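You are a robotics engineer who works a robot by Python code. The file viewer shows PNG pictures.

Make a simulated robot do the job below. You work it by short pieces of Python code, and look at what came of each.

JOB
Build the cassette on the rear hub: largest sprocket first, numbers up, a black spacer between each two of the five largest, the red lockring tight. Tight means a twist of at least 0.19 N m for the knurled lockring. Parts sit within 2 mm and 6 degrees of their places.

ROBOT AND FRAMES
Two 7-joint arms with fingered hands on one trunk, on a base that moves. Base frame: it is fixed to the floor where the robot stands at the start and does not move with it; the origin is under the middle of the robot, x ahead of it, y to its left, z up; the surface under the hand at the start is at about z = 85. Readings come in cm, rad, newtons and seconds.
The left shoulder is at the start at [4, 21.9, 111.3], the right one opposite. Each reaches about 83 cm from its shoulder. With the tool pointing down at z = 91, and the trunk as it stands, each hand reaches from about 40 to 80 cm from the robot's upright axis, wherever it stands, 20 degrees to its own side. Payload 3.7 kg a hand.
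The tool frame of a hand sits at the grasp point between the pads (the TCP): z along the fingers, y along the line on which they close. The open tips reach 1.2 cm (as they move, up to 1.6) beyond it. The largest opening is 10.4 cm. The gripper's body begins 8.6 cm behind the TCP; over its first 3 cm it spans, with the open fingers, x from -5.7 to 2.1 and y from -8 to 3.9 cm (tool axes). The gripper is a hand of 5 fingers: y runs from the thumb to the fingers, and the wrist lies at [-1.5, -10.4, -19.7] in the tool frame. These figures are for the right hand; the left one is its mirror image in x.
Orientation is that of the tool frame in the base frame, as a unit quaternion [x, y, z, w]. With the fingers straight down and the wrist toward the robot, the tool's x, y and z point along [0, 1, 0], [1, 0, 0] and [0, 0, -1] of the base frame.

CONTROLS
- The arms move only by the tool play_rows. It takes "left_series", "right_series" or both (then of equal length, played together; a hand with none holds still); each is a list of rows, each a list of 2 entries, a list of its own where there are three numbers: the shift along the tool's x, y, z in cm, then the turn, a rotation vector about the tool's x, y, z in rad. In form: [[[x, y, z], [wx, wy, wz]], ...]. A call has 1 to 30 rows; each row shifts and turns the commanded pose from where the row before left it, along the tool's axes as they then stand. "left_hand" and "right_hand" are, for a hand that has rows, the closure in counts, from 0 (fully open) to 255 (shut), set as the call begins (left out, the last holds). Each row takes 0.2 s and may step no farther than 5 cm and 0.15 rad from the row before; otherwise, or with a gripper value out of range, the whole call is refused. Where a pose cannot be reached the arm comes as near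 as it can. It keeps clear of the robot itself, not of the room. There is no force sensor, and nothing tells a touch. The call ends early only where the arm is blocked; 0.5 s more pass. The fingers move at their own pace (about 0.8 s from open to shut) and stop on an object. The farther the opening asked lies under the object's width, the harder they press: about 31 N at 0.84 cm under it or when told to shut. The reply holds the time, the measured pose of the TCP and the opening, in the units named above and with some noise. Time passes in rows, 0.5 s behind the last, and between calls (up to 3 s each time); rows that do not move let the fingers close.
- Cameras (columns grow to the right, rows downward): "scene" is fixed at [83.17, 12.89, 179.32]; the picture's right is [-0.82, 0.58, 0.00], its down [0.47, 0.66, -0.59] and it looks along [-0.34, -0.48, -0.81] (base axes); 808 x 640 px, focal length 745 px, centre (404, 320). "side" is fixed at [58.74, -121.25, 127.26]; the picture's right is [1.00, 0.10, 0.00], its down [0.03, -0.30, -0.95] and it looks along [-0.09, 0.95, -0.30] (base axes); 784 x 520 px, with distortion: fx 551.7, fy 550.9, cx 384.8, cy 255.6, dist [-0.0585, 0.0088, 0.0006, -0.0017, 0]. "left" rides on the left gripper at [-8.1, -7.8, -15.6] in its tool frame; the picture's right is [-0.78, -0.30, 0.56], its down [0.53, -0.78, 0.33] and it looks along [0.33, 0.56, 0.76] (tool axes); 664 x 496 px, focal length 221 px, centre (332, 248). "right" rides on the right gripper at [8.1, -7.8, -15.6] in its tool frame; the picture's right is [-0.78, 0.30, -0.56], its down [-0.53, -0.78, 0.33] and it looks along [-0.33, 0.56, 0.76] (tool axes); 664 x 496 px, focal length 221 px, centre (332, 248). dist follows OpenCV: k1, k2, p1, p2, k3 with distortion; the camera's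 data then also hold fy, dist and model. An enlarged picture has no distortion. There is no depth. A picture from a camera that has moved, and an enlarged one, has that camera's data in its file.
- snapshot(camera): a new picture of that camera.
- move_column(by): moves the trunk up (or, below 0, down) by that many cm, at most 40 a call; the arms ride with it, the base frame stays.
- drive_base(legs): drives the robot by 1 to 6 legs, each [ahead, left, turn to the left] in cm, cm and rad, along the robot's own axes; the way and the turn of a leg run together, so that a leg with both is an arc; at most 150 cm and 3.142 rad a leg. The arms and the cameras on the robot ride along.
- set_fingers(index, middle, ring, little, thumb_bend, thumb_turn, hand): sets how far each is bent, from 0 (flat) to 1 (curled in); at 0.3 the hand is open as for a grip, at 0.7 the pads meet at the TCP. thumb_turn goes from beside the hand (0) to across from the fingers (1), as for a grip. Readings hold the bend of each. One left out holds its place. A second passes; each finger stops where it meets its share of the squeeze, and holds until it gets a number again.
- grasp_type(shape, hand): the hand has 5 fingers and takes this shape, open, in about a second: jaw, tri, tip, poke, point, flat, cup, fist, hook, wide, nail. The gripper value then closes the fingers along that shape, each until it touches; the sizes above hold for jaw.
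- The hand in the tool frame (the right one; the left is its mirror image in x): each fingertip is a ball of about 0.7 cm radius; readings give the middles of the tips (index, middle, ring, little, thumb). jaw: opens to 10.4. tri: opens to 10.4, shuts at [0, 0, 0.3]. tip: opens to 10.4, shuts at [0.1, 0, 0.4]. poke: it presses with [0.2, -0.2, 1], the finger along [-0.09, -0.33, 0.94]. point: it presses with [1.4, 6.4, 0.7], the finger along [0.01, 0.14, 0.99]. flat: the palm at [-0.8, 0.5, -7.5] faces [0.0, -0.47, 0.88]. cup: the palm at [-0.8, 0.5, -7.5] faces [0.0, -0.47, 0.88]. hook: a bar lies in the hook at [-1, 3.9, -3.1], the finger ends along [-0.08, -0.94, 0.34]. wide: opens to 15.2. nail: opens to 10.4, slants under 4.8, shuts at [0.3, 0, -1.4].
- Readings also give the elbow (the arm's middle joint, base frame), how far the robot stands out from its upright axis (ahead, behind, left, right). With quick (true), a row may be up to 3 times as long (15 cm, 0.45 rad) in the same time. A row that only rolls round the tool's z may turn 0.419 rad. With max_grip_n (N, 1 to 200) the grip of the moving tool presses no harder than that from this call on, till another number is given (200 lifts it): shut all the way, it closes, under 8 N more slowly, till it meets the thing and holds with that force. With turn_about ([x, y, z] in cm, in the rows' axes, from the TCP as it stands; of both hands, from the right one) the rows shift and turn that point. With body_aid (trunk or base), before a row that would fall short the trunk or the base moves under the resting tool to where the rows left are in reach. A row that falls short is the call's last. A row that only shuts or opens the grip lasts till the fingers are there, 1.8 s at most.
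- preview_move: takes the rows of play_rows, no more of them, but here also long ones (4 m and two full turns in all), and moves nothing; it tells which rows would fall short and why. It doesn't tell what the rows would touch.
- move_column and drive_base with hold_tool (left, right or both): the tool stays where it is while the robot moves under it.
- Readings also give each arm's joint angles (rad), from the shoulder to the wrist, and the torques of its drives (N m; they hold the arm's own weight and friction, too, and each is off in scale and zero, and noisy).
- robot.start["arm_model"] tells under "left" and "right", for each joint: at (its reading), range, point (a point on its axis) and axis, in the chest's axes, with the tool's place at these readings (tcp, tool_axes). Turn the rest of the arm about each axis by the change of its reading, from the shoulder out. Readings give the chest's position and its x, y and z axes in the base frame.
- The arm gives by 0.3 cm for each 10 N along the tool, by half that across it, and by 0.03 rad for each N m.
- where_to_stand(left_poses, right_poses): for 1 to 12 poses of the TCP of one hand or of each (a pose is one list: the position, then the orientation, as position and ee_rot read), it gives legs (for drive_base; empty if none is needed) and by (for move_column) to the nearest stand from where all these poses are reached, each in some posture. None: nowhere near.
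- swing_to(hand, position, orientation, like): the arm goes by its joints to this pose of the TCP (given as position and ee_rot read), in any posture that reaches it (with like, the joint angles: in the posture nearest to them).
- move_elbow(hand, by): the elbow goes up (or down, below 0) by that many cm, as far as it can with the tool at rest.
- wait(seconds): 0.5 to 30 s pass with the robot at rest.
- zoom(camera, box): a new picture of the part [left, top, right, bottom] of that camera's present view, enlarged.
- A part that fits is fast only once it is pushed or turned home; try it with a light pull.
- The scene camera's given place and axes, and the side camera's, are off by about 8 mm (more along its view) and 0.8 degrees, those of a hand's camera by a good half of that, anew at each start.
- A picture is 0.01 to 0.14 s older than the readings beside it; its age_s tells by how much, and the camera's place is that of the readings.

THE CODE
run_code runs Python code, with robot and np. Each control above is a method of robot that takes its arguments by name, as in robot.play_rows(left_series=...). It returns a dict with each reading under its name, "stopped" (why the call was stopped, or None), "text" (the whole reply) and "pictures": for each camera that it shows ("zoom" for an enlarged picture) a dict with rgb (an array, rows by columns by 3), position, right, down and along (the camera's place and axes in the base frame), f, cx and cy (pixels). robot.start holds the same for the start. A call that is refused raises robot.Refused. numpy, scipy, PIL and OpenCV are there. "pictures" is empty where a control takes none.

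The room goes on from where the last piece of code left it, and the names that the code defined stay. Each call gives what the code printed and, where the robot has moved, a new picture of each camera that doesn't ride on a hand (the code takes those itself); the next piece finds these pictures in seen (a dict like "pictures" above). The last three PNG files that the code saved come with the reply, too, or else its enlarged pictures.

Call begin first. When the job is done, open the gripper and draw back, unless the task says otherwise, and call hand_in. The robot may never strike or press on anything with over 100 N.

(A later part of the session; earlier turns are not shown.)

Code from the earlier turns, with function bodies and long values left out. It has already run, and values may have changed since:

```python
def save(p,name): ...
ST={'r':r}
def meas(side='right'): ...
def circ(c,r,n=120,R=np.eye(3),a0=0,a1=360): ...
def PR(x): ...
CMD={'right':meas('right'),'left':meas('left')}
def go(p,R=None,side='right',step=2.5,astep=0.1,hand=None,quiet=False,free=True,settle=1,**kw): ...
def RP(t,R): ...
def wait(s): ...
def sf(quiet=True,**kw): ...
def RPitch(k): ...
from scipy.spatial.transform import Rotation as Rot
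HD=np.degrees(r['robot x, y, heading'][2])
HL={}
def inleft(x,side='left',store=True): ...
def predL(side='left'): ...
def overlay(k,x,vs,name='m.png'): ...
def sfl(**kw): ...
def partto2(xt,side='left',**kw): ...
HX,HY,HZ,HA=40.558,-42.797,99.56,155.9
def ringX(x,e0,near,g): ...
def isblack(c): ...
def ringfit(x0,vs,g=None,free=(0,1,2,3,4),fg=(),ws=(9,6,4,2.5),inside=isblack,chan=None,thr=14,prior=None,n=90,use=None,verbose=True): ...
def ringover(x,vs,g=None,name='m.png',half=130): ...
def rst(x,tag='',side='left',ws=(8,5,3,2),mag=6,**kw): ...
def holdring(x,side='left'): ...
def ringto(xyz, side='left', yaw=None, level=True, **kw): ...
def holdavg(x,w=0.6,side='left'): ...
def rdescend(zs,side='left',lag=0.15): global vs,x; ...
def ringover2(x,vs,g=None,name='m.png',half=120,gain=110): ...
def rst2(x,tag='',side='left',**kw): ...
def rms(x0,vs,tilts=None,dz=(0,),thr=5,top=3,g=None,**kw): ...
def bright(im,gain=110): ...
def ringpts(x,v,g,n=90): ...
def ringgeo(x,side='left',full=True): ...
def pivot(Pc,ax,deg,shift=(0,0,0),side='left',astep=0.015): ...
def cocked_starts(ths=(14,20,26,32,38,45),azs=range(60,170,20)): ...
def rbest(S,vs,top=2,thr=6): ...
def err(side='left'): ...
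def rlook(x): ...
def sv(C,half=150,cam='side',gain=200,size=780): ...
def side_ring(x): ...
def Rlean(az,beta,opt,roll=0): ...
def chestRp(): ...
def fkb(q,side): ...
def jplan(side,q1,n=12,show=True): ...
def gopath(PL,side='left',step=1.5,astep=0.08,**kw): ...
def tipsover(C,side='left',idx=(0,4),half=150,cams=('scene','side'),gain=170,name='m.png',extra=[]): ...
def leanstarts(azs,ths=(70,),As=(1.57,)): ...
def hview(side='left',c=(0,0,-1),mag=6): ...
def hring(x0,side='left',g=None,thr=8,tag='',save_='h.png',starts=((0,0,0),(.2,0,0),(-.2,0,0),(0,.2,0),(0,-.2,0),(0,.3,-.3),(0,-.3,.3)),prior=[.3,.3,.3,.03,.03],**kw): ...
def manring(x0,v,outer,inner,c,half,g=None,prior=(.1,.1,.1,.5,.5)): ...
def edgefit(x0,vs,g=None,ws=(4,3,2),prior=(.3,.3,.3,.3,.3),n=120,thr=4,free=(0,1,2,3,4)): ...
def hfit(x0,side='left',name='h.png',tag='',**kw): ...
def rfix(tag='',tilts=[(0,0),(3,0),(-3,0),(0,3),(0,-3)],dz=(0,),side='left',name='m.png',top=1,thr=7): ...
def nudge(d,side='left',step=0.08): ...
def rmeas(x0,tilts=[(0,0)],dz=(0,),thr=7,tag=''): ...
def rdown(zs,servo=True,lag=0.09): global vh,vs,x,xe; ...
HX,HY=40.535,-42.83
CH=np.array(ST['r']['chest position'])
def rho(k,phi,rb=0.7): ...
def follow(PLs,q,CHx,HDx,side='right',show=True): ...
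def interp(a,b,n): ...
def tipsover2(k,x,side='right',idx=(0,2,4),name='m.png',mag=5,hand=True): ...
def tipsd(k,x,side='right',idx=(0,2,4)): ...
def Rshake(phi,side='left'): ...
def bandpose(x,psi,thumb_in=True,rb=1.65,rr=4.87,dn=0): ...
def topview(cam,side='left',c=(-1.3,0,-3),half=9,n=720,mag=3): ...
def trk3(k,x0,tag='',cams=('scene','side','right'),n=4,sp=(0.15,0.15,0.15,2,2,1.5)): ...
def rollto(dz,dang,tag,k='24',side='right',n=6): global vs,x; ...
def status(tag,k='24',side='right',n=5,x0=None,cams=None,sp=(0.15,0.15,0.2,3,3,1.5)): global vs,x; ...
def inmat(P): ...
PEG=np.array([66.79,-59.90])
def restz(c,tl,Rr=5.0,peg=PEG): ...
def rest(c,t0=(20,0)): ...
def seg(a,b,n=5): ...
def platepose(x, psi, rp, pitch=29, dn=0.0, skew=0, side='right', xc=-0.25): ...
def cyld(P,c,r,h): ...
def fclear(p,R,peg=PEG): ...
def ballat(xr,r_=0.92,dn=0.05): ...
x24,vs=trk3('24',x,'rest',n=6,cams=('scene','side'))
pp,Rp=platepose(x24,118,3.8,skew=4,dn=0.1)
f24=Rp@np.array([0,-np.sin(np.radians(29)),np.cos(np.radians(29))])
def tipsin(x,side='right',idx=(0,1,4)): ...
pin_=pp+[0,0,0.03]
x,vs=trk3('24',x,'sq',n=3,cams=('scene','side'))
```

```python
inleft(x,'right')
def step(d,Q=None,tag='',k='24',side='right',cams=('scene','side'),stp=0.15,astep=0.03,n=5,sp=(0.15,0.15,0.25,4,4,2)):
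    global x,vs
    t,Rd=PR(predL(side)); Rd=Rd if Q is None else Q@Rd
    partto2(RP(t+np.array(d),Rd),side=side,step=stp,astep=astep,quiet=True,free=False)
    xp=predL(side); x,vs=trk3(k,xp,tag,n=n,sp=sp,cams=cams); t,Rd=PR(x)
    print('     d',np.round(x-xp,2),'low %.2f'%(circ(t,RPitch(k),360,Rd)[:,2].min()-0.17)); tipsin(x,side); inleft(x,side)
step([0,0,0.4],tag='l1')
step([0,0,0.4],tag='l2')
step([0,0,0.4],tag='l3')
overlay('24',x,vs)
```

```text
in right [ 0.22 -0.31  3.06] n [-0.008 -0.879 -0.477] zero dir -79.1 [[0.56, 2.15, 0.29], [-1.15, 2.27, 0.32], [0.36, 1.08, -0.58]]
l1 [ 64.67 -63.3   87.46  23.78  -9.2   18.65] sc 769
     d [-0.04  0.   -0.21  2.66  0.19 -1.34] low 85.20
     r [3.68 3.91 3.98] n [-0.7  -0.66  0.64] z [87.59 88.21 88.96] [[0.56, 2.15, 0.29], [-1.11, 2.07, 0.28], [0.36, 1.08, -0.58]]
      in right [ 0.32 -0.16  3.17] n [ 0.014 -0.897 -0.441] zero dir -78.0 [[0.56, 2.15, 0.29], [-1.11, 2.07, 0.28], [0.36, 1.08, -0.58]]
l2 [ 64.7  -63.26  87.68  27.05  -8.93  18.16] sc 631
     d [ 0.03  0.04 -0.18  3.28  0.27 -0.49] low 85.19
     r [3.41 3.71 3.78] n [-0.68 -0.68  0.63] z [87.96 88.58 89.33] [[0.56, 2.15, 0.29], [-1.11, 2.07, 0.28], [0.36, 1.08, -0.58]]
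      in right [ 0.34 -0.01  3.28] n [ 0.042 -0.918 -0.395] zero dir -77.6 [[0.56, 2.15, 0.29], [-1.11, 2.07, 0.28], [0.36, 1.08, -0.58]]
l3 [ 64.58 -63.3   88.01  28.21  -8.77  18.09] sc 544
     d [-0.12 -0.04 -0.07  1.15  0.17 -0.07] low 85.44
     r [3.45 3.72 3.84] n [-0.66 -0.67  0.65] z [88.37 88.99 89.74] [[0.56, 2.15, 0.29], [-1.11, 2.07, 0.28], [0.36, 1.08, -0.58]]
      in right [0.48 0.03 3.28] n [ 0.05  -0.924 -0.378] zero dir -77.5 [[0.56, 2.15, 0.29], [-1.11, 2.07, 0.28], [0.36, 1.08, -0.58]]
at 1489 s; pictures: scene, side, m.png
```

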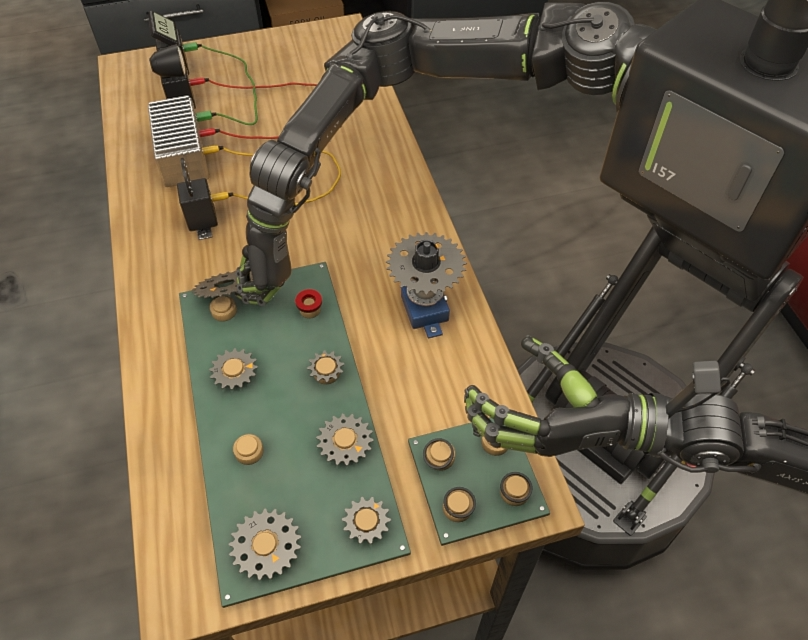

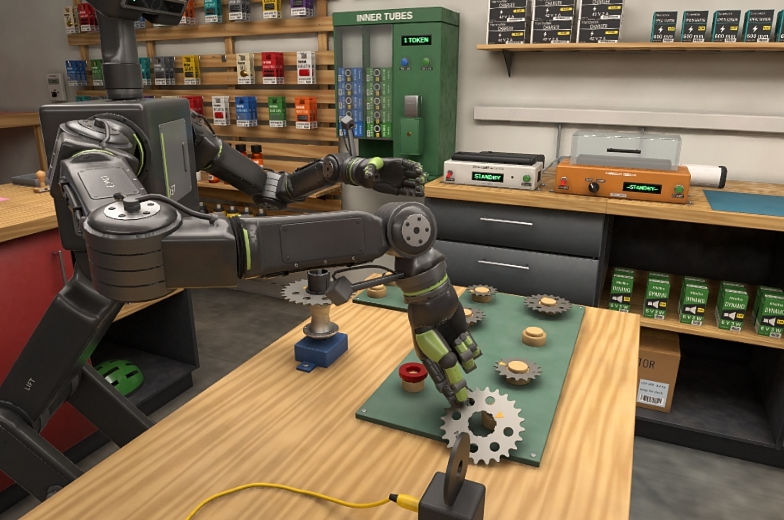

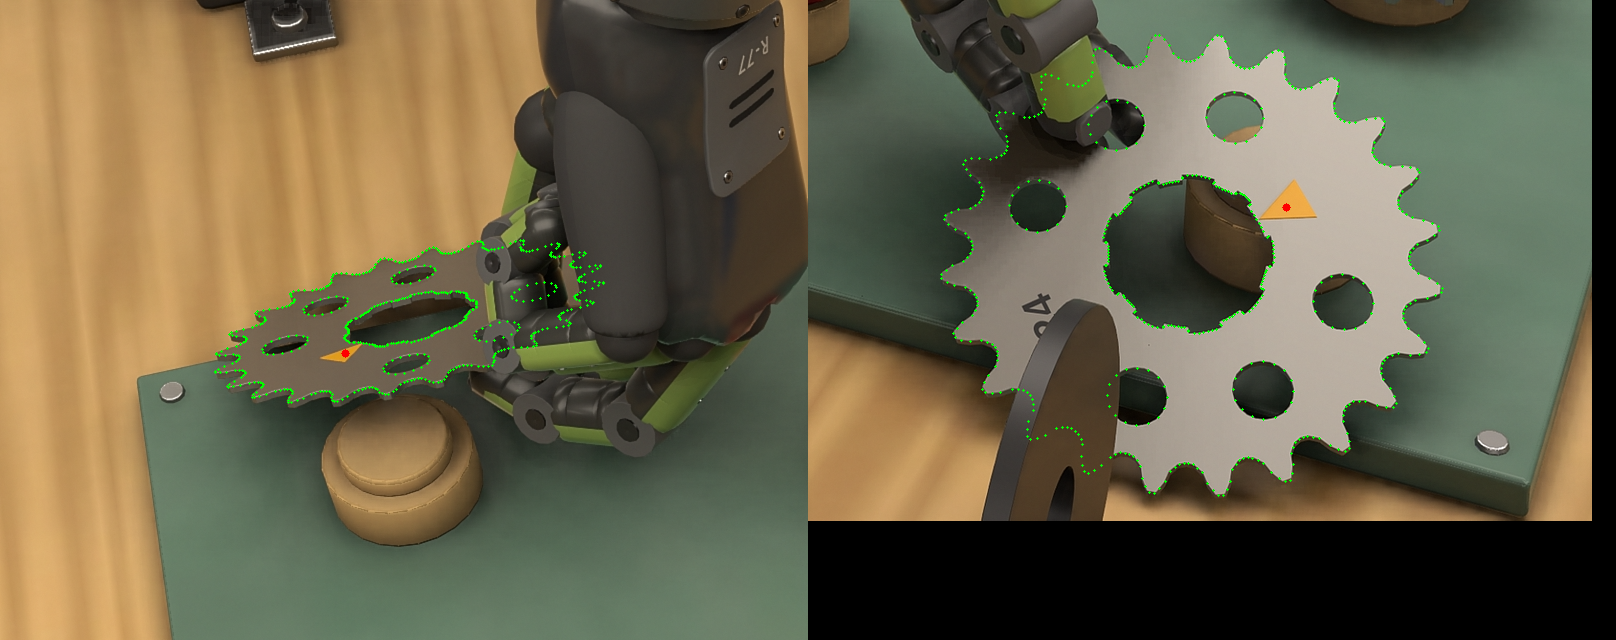

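```python
def Qlevel(frac,side='right'):
    nn=PR(predL(side))[1][:,2]; ax=np.cross(nn,[0,0,1.]); s=np.linalg.norm(ax); return Rot.from_rotvec(ax/max(s,1e-9)*np.arcsin(s)*frac).as_matrix()
step([-0.3,0.5,1.3],Qlevel(1/3),'v1',stp=0.3,astep=0.04)
step([-0.3,0.5,1.0],Qlevel(1/2),'v2',stp=0.3,astep=0.04)
step([-0.3,0.5,0.8],Qlevel(1),'v3',stp=0.3,astep=0.04)
wait(4); step([0,0,0.01],None,'w')
print(ST['r']['right_joint angles'],ST['r']['right_elbow'])
overlay('24',x,vs)
```

```text
v1 [ 64.35 -62.7   89.22  20.72  -5.68  18.72] sc 843
     d [ 0.07  0.11 -0.09  1.91  0.16  0.63] low 87.27
     r [3.52 3.73 3.94] n [-0.65 -0.68  0.64] z [89.3  89.72 90.68] [[0.56, 2.15, 0.29], [-1.11, 2.07, 0.28], [0.36, 1.08, -0.58]]
      in right [0.38 0.15 3.3 ] n [ 0.066 -0.934 -0.351] zero dir -78.1 [[0.56, 2.15, 0.29], [-1.11, 2.07, 0.28], [0.36, 1.08, -0.58]]
v2 [ 64.14 -62.19  90.13  11.4   -2.32  19.18] sc 909
     d [ 0.09  0.   -0.09  1.04  0.52  0.46] low 88.98
     r [3.52 3.72 3.97] n [-0.61 -0.64  0.67] z [89.9  90.09 91.26] [[0.56, 2.15, 0.29], [-1.11, 2.07, 0.28], [0.36, 1.08, -0.58]]
      in right [0.31 0.21 3.39] n [ 0.068 -0.941 -0.332] zero dir -78.4 [[0.56, 2.15, 0.29], [-1.11, 2.07, 0.28], [0.36, 1.08, -0.58]]
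v3 [ 63.9  -61.67  90.83   0.59   0.08  20.02] sc 936
     d [ 0.06  0.02 -0.1   0.59  0.08  0.83] low 90.61
     r [3.53 3.78 4.  ] n [-0.58 -0.62  0.69] z [90.19 90.16 91.47] [[0.56, 2.15, 0.29], [-1.11, 2.07, 0.28], [0.36, 1.08, -0.58]]
      in right [0.25 0.29 3.43] n [ 0.073 -0.944 -0.323] zero dir -79.3 [[0.56, 2.15, 0.29], [-1.11, 2.07, 0.28], [0.36, 1.08, -0.58]]
w [ 63.87 -61.69  90.82   0.69   0.09  19.85] sc 928
     d [-0.03 -0.02 -0.02  0.11  0.02 -0.17] low 90.59
     r [3.54 3.79 4.  ] n [-0.59 -0.63  0.69] z [90.18 90.15 91.46] [[0.56, 2.15, 0.29], [-1.11, 2.07, 0.28], [0.36, 1.08, -0.58]]
      in right [0.28 0.32 3.44] n [ 0.073 -0.944 -0.321] zero dir -79.1 [[0.56, 2.15, 0.29], [-1.11, 2.07, 0.28], [0.36, 1.08, -0.58]]
[1.347, 0.817, -1.478, 1.426, -2.271, 1.66, 1.765] [34.12, -63.83, 111.52]
at 1498 s; pictures: scene, side, m.png
```

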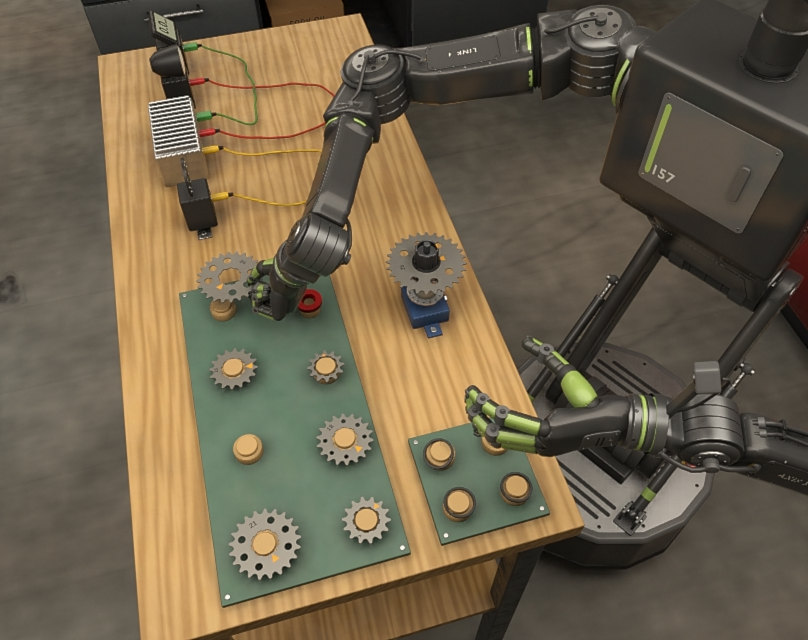

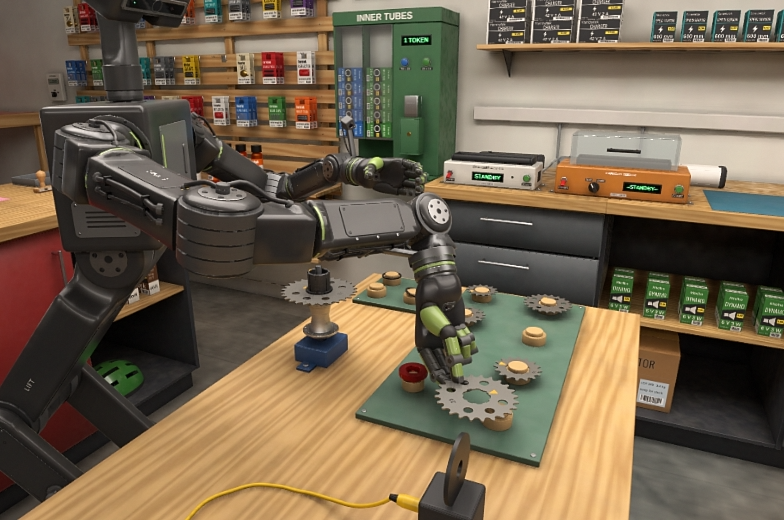

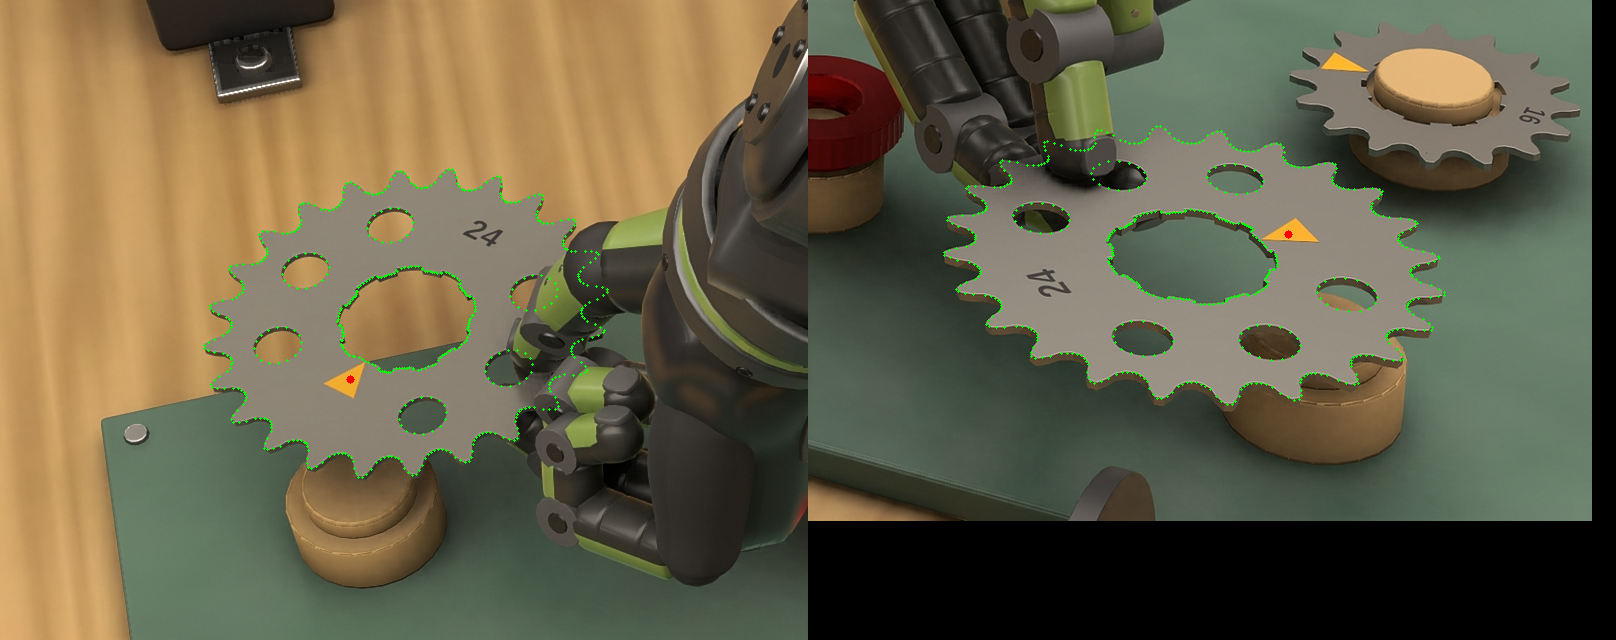

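```python
def posefor(xt,side='right'):
    c,M=HL[side]; t,Rd=PR(np.array(xt,float)); R=Rd@M.T; return t-R@c,R
W=[[63,-60,96,0,0,25],[61,-57,101,0,0,45],[59,-54,103,0,0,75],[56,-51,103.5,0,0,105],[52,-48,103.5,0,0,135],[47,-45.5,103,0,0,HA],[HX,HY,102,0,0,HA],[HX,HY,99.2,0,0,HA]]
ok=follow([posefor(w) for w in W],np.array(ST['r']['right_joint angles']),CH,HD,'right')
if ok and min(ok)>0.1:
    for w in W[:3]:
        partto2(w,side='right',step=0.7,astep=0.04,quiet=True)
        xp=predL('right'); x,vs=trk3('24',xp,'c',n=4,cams=('scene','side')); print('    d',np.round(x-xp,2),ST['r']['right_joint angles'],ST['r']['right_elbow']); tipsin(x)
        if np.abs(x-xp)[:3].max()>0.5 or np.abs(x-xp)[3:].max()>5: break
    overlay('24',x,vs)
```

```text
[ 61.4 -57.3  97.4] 0.26 [ 1.41  0.86 -1.46  1.57 -2.25  1.75  1.72] [ 34. -65. 114.]
[ 58.5 -55.  102.4] 0.28 [ 1.49  1.03 -1.43  1.9  -2.19  1.72  1.52] [ 31. -69. 116.]
[ 55.9 -53.5 104.4] 0.36 [ 1.51  1.3  -1.39  2.15 -2.07  1.45  1.05] [ 24. -74. 117.]
[ 53.  -52.1 104.9] 0.33 [ 1.51  1.53 -1.37  2.18 -1.77  1.15  0.36] [ 17. -77. 117.]
[ 50.  -50.5 104.9] 0.46 [ 1.5   1.6  -1.37  2.05 -1.34  1.1  -0.43] [ 15. -78. 118.]
[ 46.  -48.5 104.4] 0.5 [ 1.49  1.6  -1.39  2.01 -1.13  1.2  -0.86] [ 15. -77. 118.]
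[ 39.5 -45.8 103.4] 0.23 [ 1.48  1.74 -1.4   2.28 -1.17  1.11 -0.75] [ 11. -78. 118.]
[ 39.5 -45.8 100.6] 0.23 [ 1.43  1.74 -1.47  2.28 -1.22  1.03 -0.78] [ 11. -78. 118.]
c [ 62.96 -59.99  96.08  -0.18   0.07  24.57] sc 926
    d [-0.06  0.01  0.07 -0.18  0.08 -0.27] [1.424, 0.852, -1.45, 1.571, -2.243, 1.768, 1.723] [33.75, -65.08, 113.77]
     r [3.52 3.77 3.99] n [-0.65 -0.69  0.63] z [95.34 95.29 96.61] [[0.56, 2.15, 0.29], [-1.11, 2.07, 0.28], [0.36, 1.08, -0.58]]
c [ 60.87 -57.02 101.04   0.02   0.09  45.08] sc 937
    d [-0.13  0.01  0.06 -0.01  0.09  0.05] [1.491, 1.021, -1.401, 1.904, -2.182, 1.744, 1.504] [30.79, -69.06, 115.3]
     r [3.45 3.67 3.91] n [-0.71 -0.76  0.56] z [100.24 100.2  101.51] [[0.56, 2.15, 0.29], [-1.11, 2.07, 0.28], [0.36, 1.08, -0.58]]
c [ 58.85 -54.04 102.77   1.13   3.39  74.79] sc 951
    d [-0.14  0.02 -0.22  1.08  3.37 -0.18] [1.466, 1.286, -1.319, 2.145, -2.065, 1.473, 1.037] [24.06, -74.1, 116.49]
     r [3.5  3.6  3.87] n [-0.62 -0.68  0.63] z [102.26 102.23 103.54] [[0.62, 2.17, 0.26], [-1.11, 2.07, 0.28], [0.41, 1.05, -0.47]]
at 1506 s; pictures: scene, side, m.png
```

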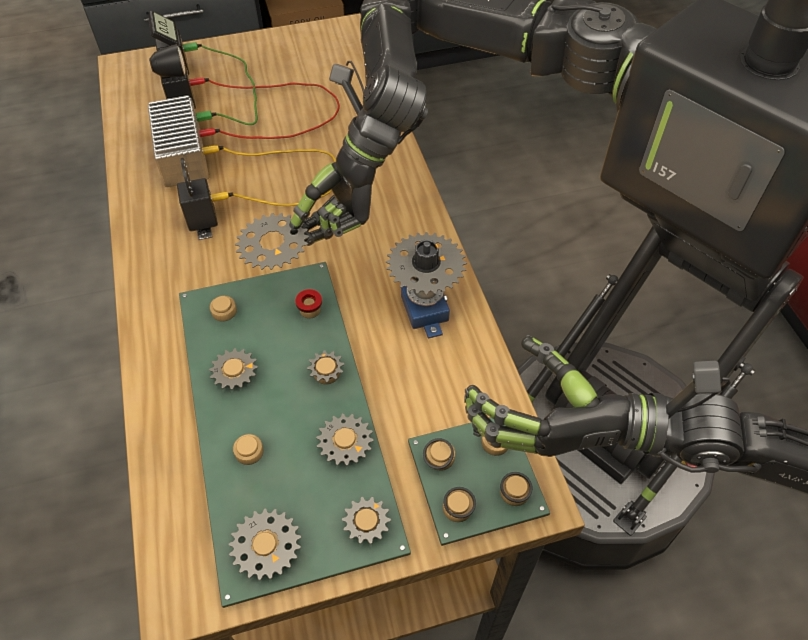

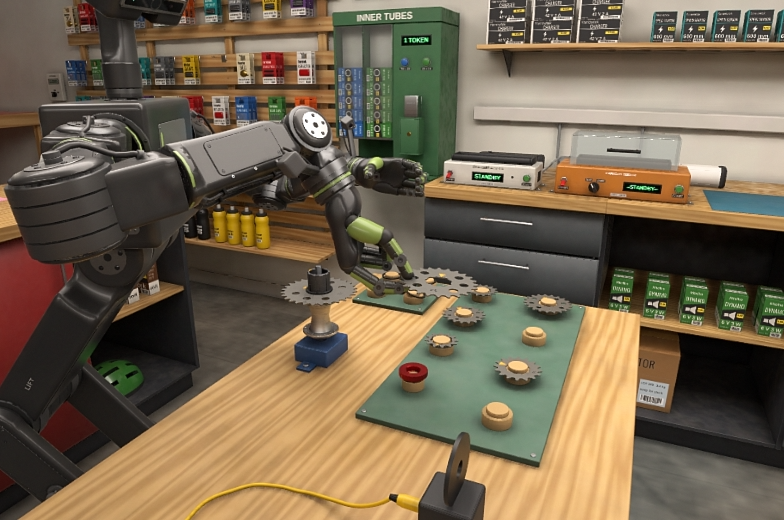

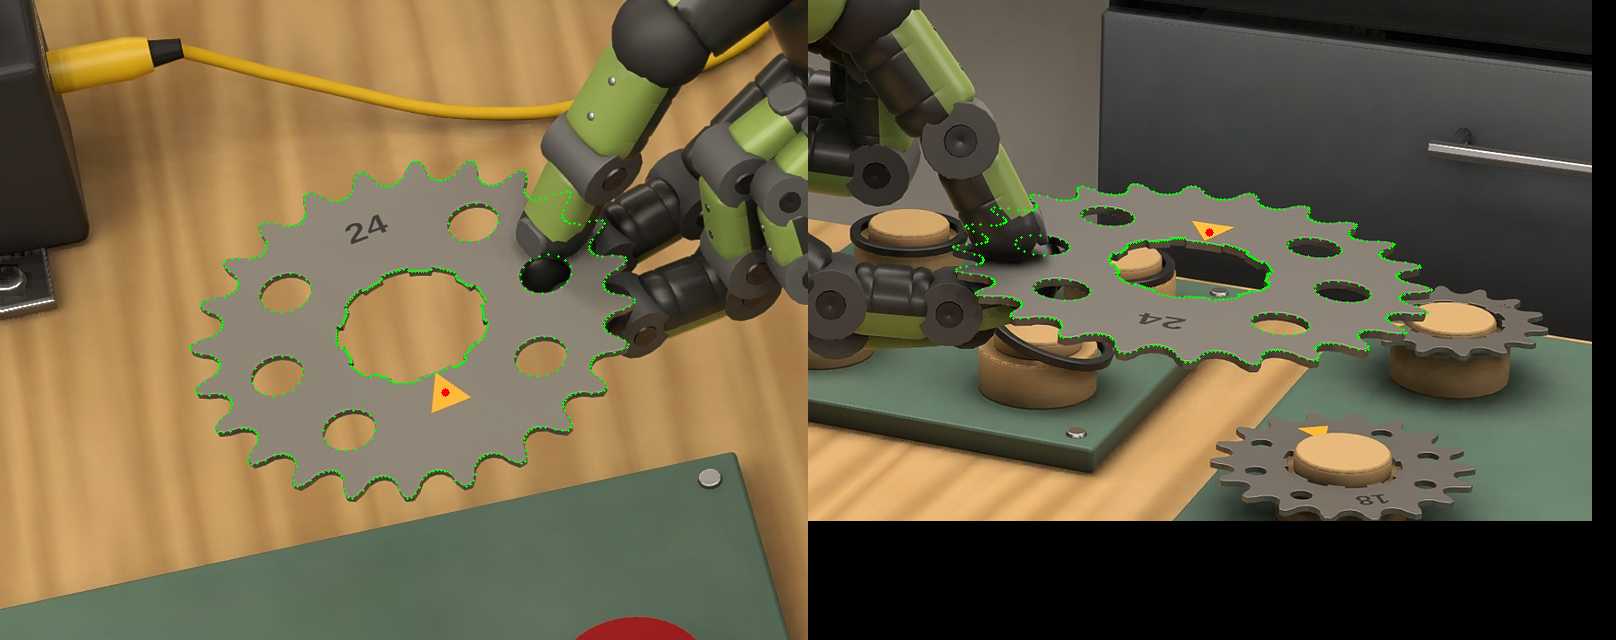

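```python
inleft(x,'right')
partto2([64,-58,100,0,0,75],side='right',step=0.6,astep=0.03,quiet=True)
x,vs=trk3('24',predL('right'),'c',n=4,cams=('scene','side')); tipsin(x); inleft(x,'right')
partto2([66,-58.5,92.5,0,0,75],side='right',step=0.6,astep=0.03,quiet=True)
x,vs=trk3('24',predL('right'),'c',n=4,cams=('scene','side')); tipsin(x); inleft(x,'right')
sf(index=0.615,middle=0.61); print(ST['r']['right_bend'])
x,vs=trk3('24',predL('right'),'sq',n=8,cams=('scene','side'),sp=(0.15,0.15,0.3,4,4,2)); tipsin(x); inleft(x,'right')
wait(2)
x,vs=trk3('24',predL('right'),'sq',n=4,cams=('scene','side')); tipsin(x); inleft(x,'right')
overlay('24',x,vs)
```

```text
in right [0.26 0.56 3.37] n [ 0.09  -0.96  -0.264] zero dir -79.0 [[0.62, 2.17, 0.26], [-1.11, 2.07, 0.28], [0.41, 1.05, -0.47]]
c [ 63.9  -57.95 100.12  -0.49  -3.38  75.13] sc 867
     r [3.58 3.76 3.9 ] n [-0.63 -0.69  0.64] z [ 99.18  99.12 100.43] [[0.62, 2.17, 0.26], [-1.11, 2.07, 0.28], [0.41, 1.05, -0.47]]
      in right [0.24 0.43 3.29] n [ 0.084 -0.944 -0.32 ] zero dir -79.3 [[0.62, 2.17, 0.26], [-1.11, 2.07, 0.28], [0.41, 1.05, -0.47]]
c [ 66.15 -58.5   92.35   0.68   3.37  75.32] sc 938
     r [3.45 3.58 3.83] n [-0.79 -0.86  0.46] z [91.67 91.62 92.94] [[0.62, 2.17, 0.26], [-1.11, 2.07, 0.28], [0.41, 1.05, -0.47]]
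      in right [0.21 0.48 3.43] n [ 0.093 -0.961 -0.262] zero dir -79.5 [[0.62, 2.17, 0.26], [-1.11, 2.07, 0.28], [0.41, 1.05, -0.47]]
[0.6, 0.61, 1.0, 1.0, 0.79, 1.0]
sq [ 66.42 -58.59  92.62   2.85   2.29  74.31] sc 951
     r [3.48 3.7  3.96] n [-0.8  -0.87  0.32] z [91.85 91.87 93.02] [[0.65, 1.95, 0.46], [-1.1, 1.8, 0.4], [0.39, 0.97, -0.35]]
      in right [0.32 0.14 3.61] n [ 0.131 -0.952 -0.278] zero dir -79.2 [[0.65, 1.95, 0.46], [-1.1, 1.8, 0.4], [0.39, 0.97, -0.35]]
sq [ 66.39 -58.61  92.61   2.31   1.77  74.28] sc 964
     r [3.46 3.69 3.93] n [-0.76 -0.81  0.37] z [91.85 91.87 93.02] [[0.65, 1.95, 0.46], [-1.1, 1.8, 0.4], [0.39, 0.97, -0.35]]
      in right [0.34 0.16 3.59] n [ 0.122 -0.95  -0.287] zero dir -79.1 [[0.65, 1.95, 0.46], [-1.1, 1.8, 0.4], [0.39, 0.97, -0.35]]
at 1516 s; pictures: scene, side, m.png
```

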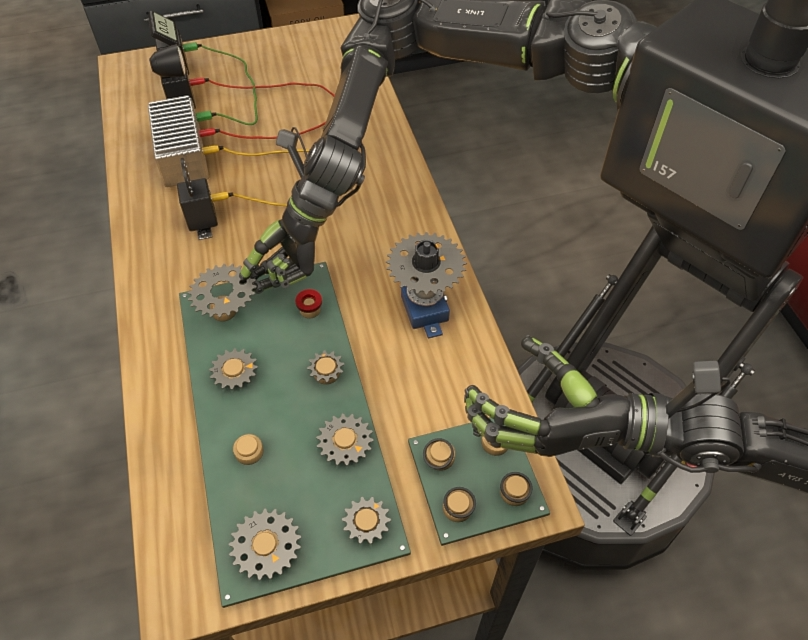

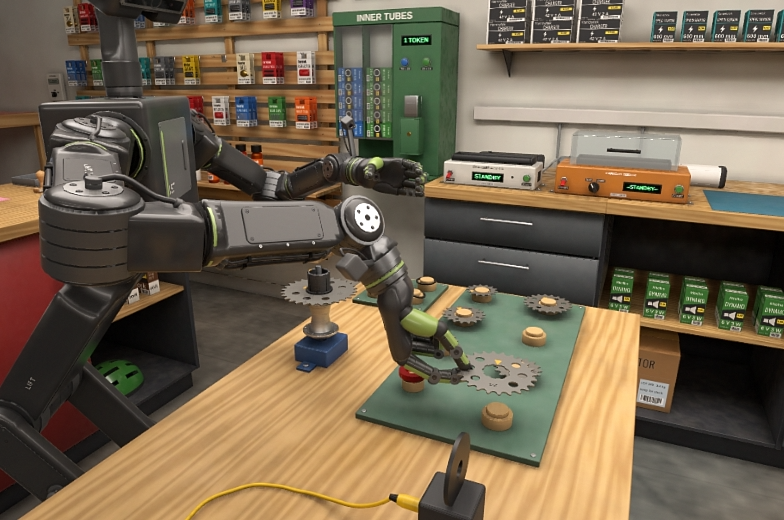

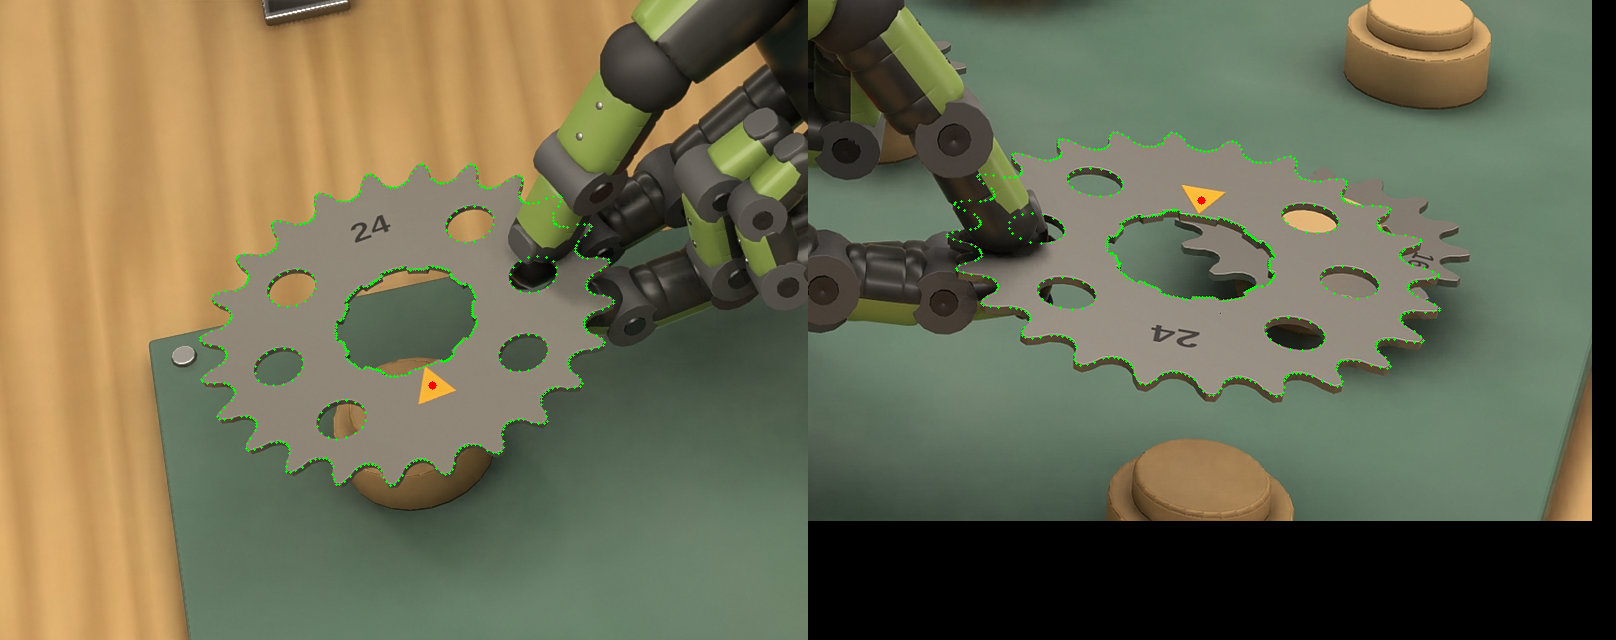

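```python
for i in range(8):
    wait(0.5); x,vs=trk3('24',x,'s',n=3,cams=('scene','side')); print('      ',np.array(ST['r']['right_fingertips'])[[0,1,4]].tolist())
save(vs[1],'a.png')
```

```text
s [ 66.4  -58.61  92.61   2.3    1.76  74.29] sc 960
       [[0.65, 1.95, 0.46], [-1.1, 1.8, 0.4], [0.39, 0.97, -0.35]]
s [ 66.4  -58.61  92.61   2.3    1.76  74.29] sc 965
       [[0.65, 1.95, 0.46], [-1.1, 1.8, 0.4], [0.39, 0.97, -0.35]]
s [ 66.4  -58.61  92.61   2.3    1.76  74.29] sc 965
       [[0.65, 1.95, 0.46], [-1.1, 1.8, 0.4], [0.39, 0.97, -0.35]]
s [ 66.4  -58.61  92.61   2.29   1.76  74.29] sc 958
       [[0.65, 1.95, 0.46], [-1.1, 1.8, 0.4], [0.39, 0.97, -0.35]]
s [ 66.4  -58.61  92.61   2.3    1.76  74.29] sc 974
       [[0.65, 1.95, 0.46], [-1.1, 1.8, 0.4], [0.39, 0.97, -0.35]]
s [ 66.4  -58.61  92.61   2.3    1.77  74.29] sc 968
       [[0.65, 1.95, 0.46], [-1.1, 1.8, 0.4], [0.39, 0.97, -0.35]]
s [ 66.4  -58.61  92.61   2.3    1.76  74.3 ] sc 969
       [[0.65, 1.95, 0.46], [-1.1, 1.8, 0.4], [0.39, 0.97, -0.35]]
s [ 66.4  -58.61  92.61   2.3    1.76  74.29] sc 960
       [[0.65, 1.95, 0.46], [-1.1, 1.8, 0.4], [0.39, 0.97, -0.35]]
at 1520 s; pictures: scene, side, a.png
```

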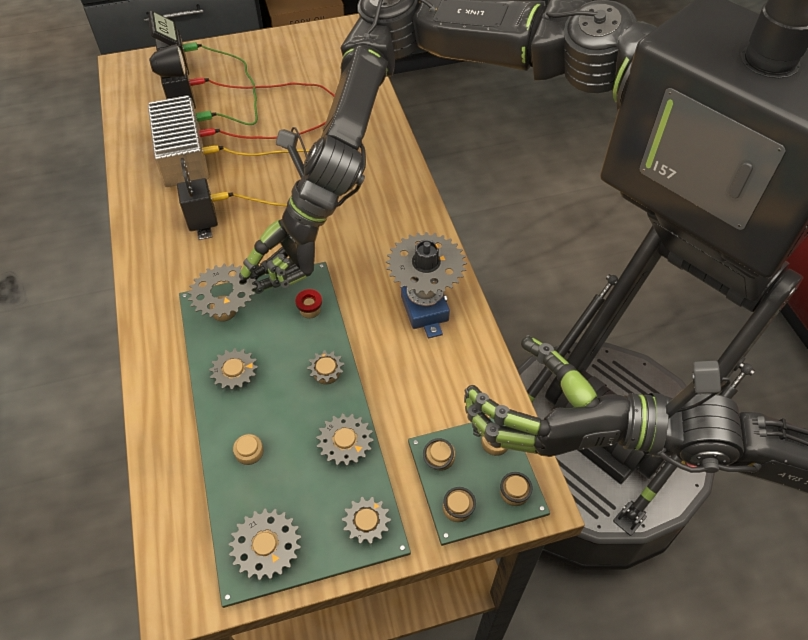

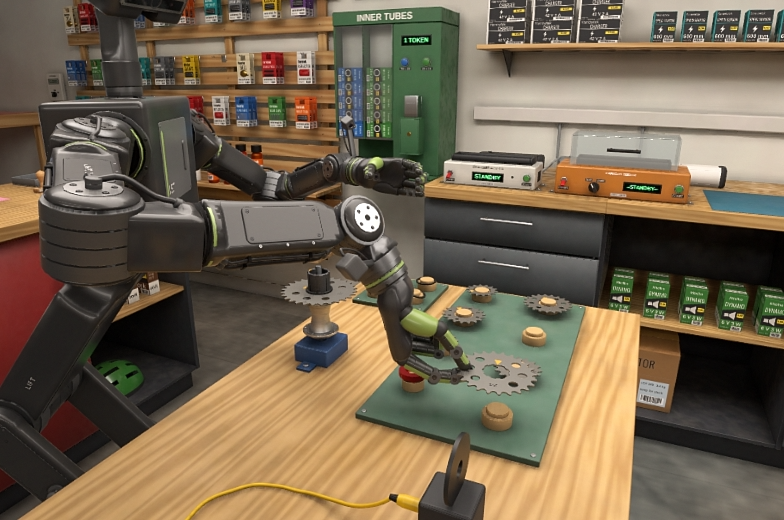

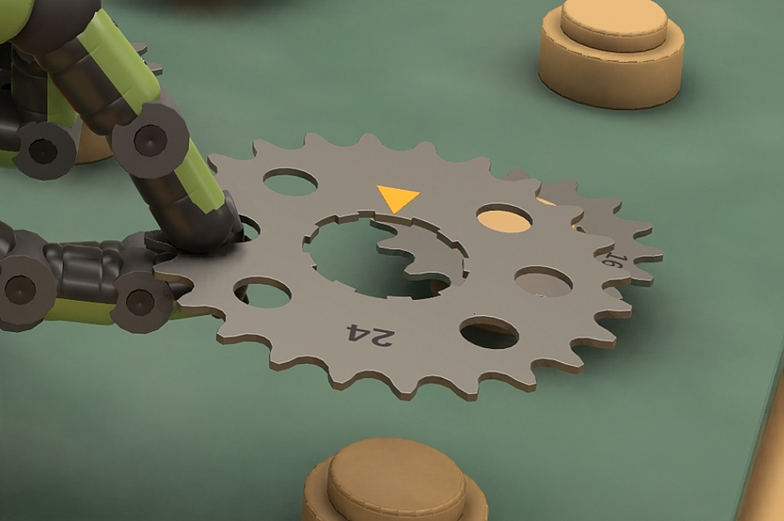

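```python
def adj(tag,**kw):
    global x,vs
    sf(**kw); wait(0.5)
    t,Rd=PR(x); 
    x,vs=trk3('24',x,tag,n=14,cams=('scene','side'),sp=(0.15,0.15,0.35,4,6,2)); tipsin(x); inleft(x,'right'); print('      pitch %.1f'%np.degrees(np.arcsin(-HL['right'][1][2,2])),ST['r']['right_bend'])
adj('t.81',thumb_bend=0.812)
adj('t.82',thumb_bend=0.822,index=0.605,middle=0.598)
overlay('24',x,vs)
```

```text
t.81 [ 66.25 -58.42  92.78   8.16  -3.48  75.  ] sc 979
     r [3.5  3.6  4.13] n [-0.77 -0.85  0.48] z [91.68 91.84 92.9 ] [[0.37, 2.13, 0.41], [-1.22, 1.84, 0.37], [0.52, 1.21, -0.66]]
      in right [0.17 0.03 3.38] n [ 0.226 -0.904 -0.364] zero dir -82.1 [[0.37, 2.13, 0.41], [-1.22, 1.84, 0.37], [0.52, 1.21, -0.66]]
      pitch 21.3 [0.59, 0.61, 1.0, 1.0, 0.79, 1.0]
t.82 [ 66.52 -58.63  92.91   9.65 -12.99  77.24] sc 72
     r [4.   4.04 3.76] n [-0.32 -0.42  1.14] z [91.6  91.83 93.07] [[0.4, 2.24, 0.34], [-1.2, 1.85, 0.38], [0.66, 0.89, -0.22]]
      in right [ 0.38 -0.16  3.61] n [ 0.254 -0.823 -0.508] zero dir -86.5 [[0.4, 2.24, 0.34], [-1.2, 1.85, 0.38], [0.66, 0.89, -0.22]]
      pitch 30.5 [0.59, 0.6, 1.0, 1.0, 0.74, 1.0]
at 1523 s; pictures: scene, side, m.png
```

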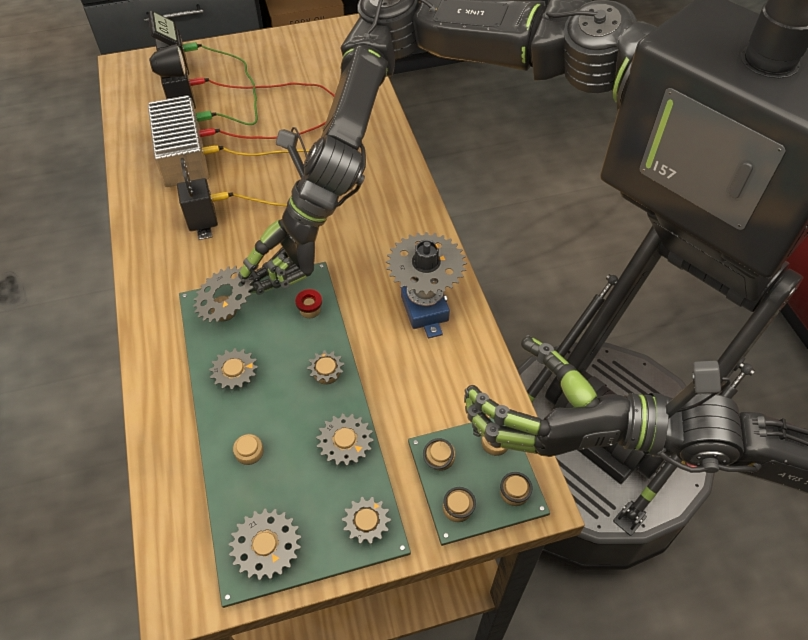

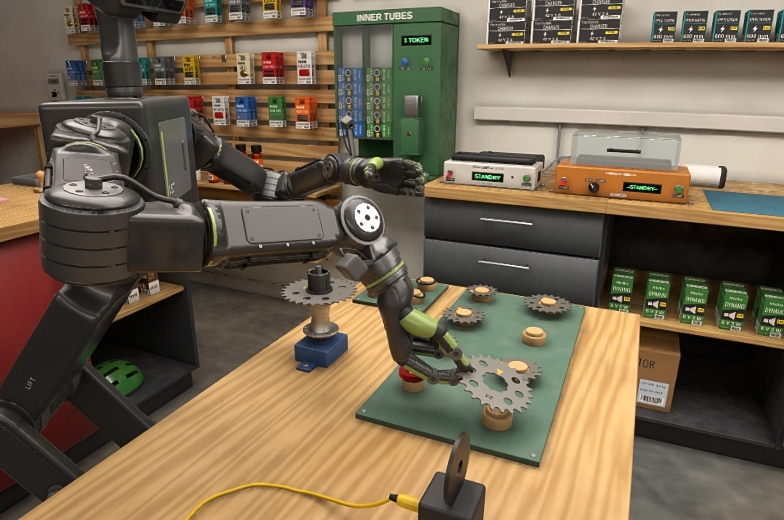

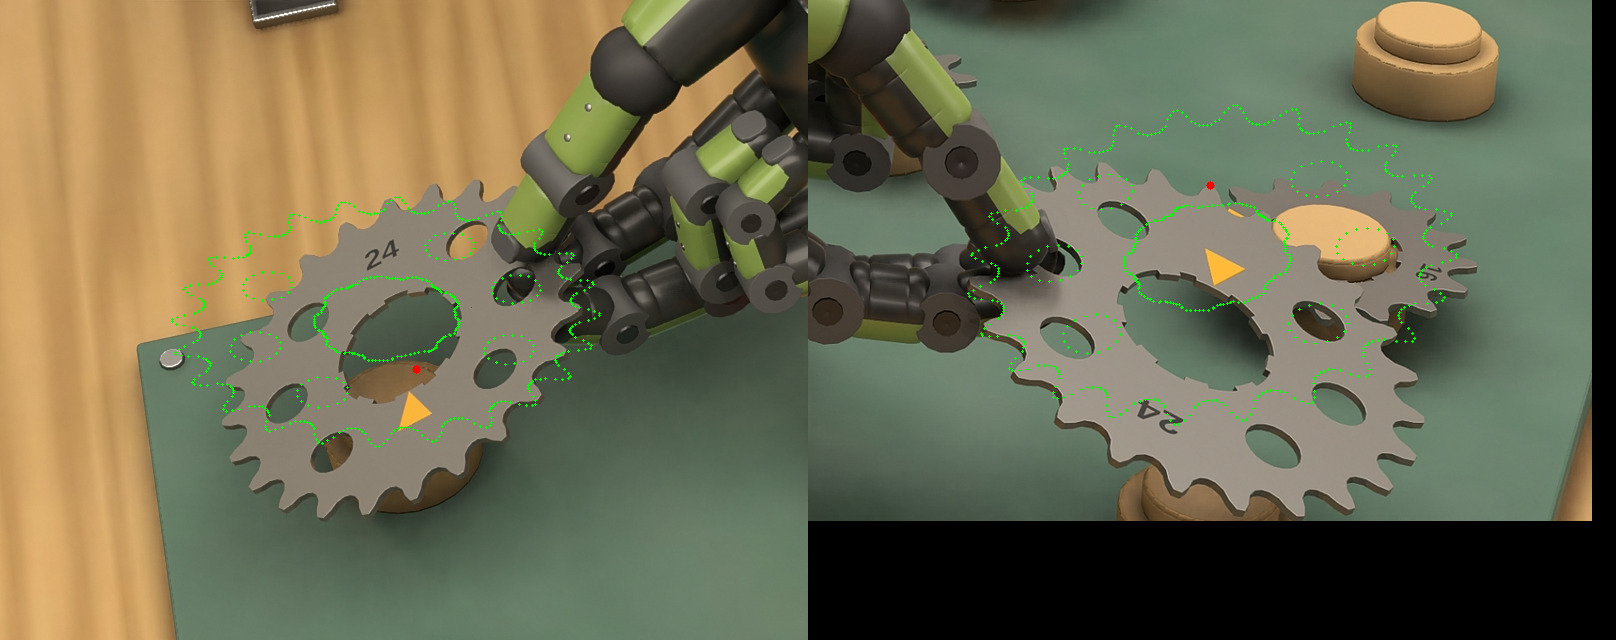

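```python
x,vs=trk3('24',np.array([66.2,-58.6,91.2,8,22,75]),'sag',n=30,cams=('scene','side'),sp=(0.2,0.2,0.3,5,5,4)); tipsin(x); inleft(x,'right'); print(ST['r']['right_bend'])
overlay('24',x,vs)
```

```text
sag [ 66.34 -58.97  91.3   10.73  17.21  67.71] sc 970
     r [3.55 3.86 4.09] n [-0.76 -0.77  0.62] z [91.6  91.83 93.07] [[0.4, 2.24, 0.34], [-1.2, 1.85, 0.38], [0.66, 0.89, -0.22]]
      in right [0.59 1.44 3.98] n [ 0.25  -0.968 -0.01 ] zero dir -72.6 [[0.4, 2.24, 0.34], [-1.2, 1.85, 0.38], [0.66, 0.89, -0.22]]
[0.59, 0.6, 1.0, 1.0, 0.74, 1.0]
at 1523 s; pictures: m.png
```

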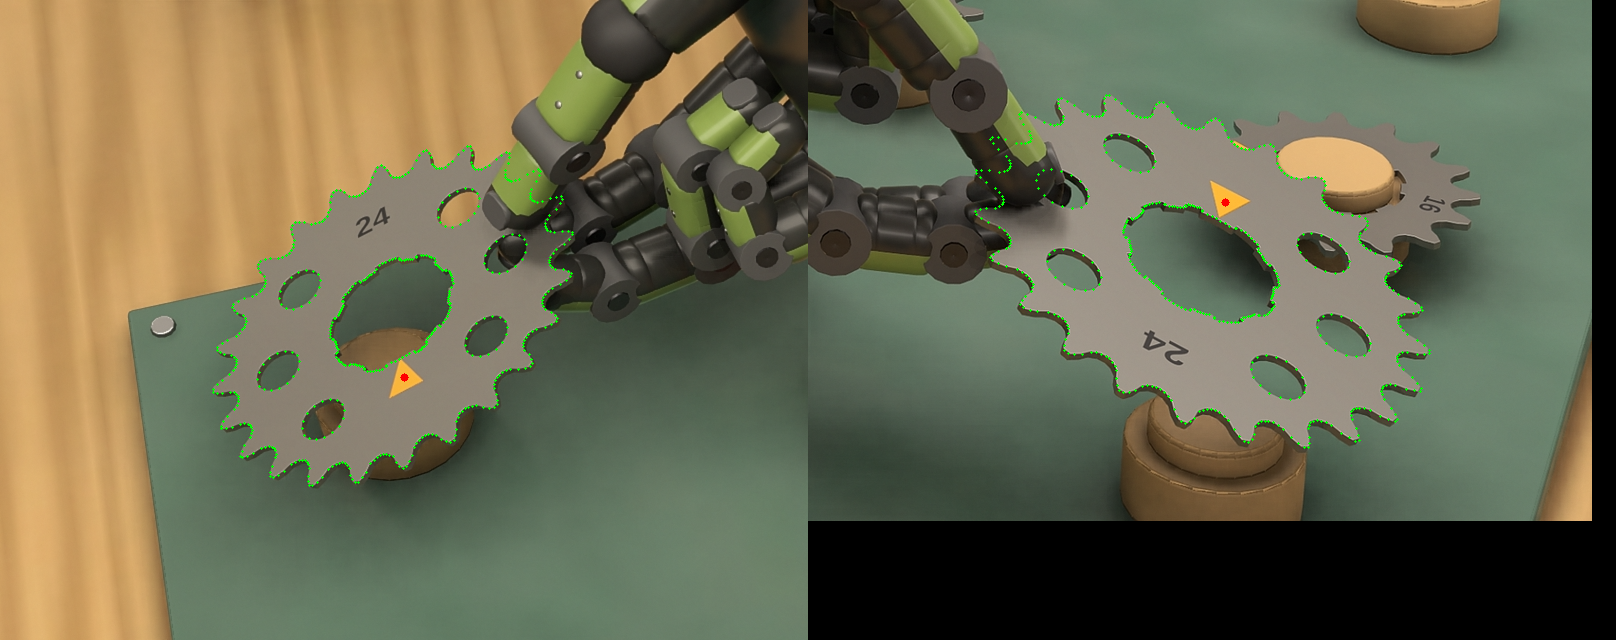

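```python
p,R=CMD['right']; BALL=np.array([-0.3,2.1,0.38])
bw=p+R@BALL; fz=R[:,2].copy(); fz[2]=0; fz/=np.linalg.norm(fz); sx=np.cross([0,0,-1.],fz); print('f',fz,'s',sx,R[:,0],'ball',bw,'pitch',np.degrees(np.arcsin(-R[2,2])))
def Rhand(fz,pitch):
    c,s=np.cos(np.radians(pitch)),np.sin(np.radians(pitch)); n=np.array([0,0,1.]); z=c*fz-s*n; y=-s*fz-c*n; return np.c_[np.cross(y,z),y,z]
bt=np.r_[PEG,0]-5.85*fz-(1.45+0.3)*sx
print('target ball',bt,'lockring dist',np.linalg.norm((bt-4*fz)[:2]-[55.5,-52.3]))
bt[2]=91.6; go(bt-R@BALL,R,step=0.3,quiet=True,free=False)
x,vs=trk3('24',predL('right'),'over',n=5,cams=('scene','side')); tipsin(x); inleft(x,'right')
bt[2]=90.0; go(bt-R@BALL,R,step=0.2,quiet=True,free=False)
x,vs=trk3('24',predL('right'),'touch',n=10,cams=('scene','side'),sp=(0.15,0.15,0.25,4,4,2)); tipsin(x); inleft(x,'right')
overlay('24',x,vs)
```

```text
f [ 0.998 -0.066  0.   ] s [-0.066 -0.998 -0.   ] [-0.038 -0.996  0.083] ball [ 62.762 -57.903  91.751] pitch 18.60958740796518
target ball [ 61.068 -57.767   0.   ] lockring dist 5.436544410597109
over [ 64.71 -58.82  91.31  10.71  16.65  67.85] sc 979
     r [3.65 3.93 4.18] n [-0.76 -0.78  0.62] z [91.59 91.81 93.06] [[0.4, 2.24, 0.34], [-1.2, 1.85, 0.38], [0.66, 0.89, -0.22]]
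      in right [0.59 1.27 3.99] n [ 0.25  -0.968 -0.019] zero dir -72.7 [[0.4, 2.24, 0.34], [-1.2, 1.85, 0.38], [0.66, 0.89, -0.22]]
touch [ 64.61 -58.85  89.74  10.64  16.18  67.45] sc 966
     r [3.63 3.91 4.15] n [-0.81 -0.83  0.58] z [89.94 90.17 91.41] [[0.4, 2.24, 0.34], [-1.2, 1.85, 0.38], [0.66, 0.89, -0.22]]
      in right [0.63 1.28 3.88] n [ 0.25  -0.968 -0.028] zero dir -72.4 [[0.4, 2.24, 0.34], [-1.2, 1.85, 0.38], [0.66, 0.89, -0.22]]
at 1527 s; pictures: scene, side, m.png
```

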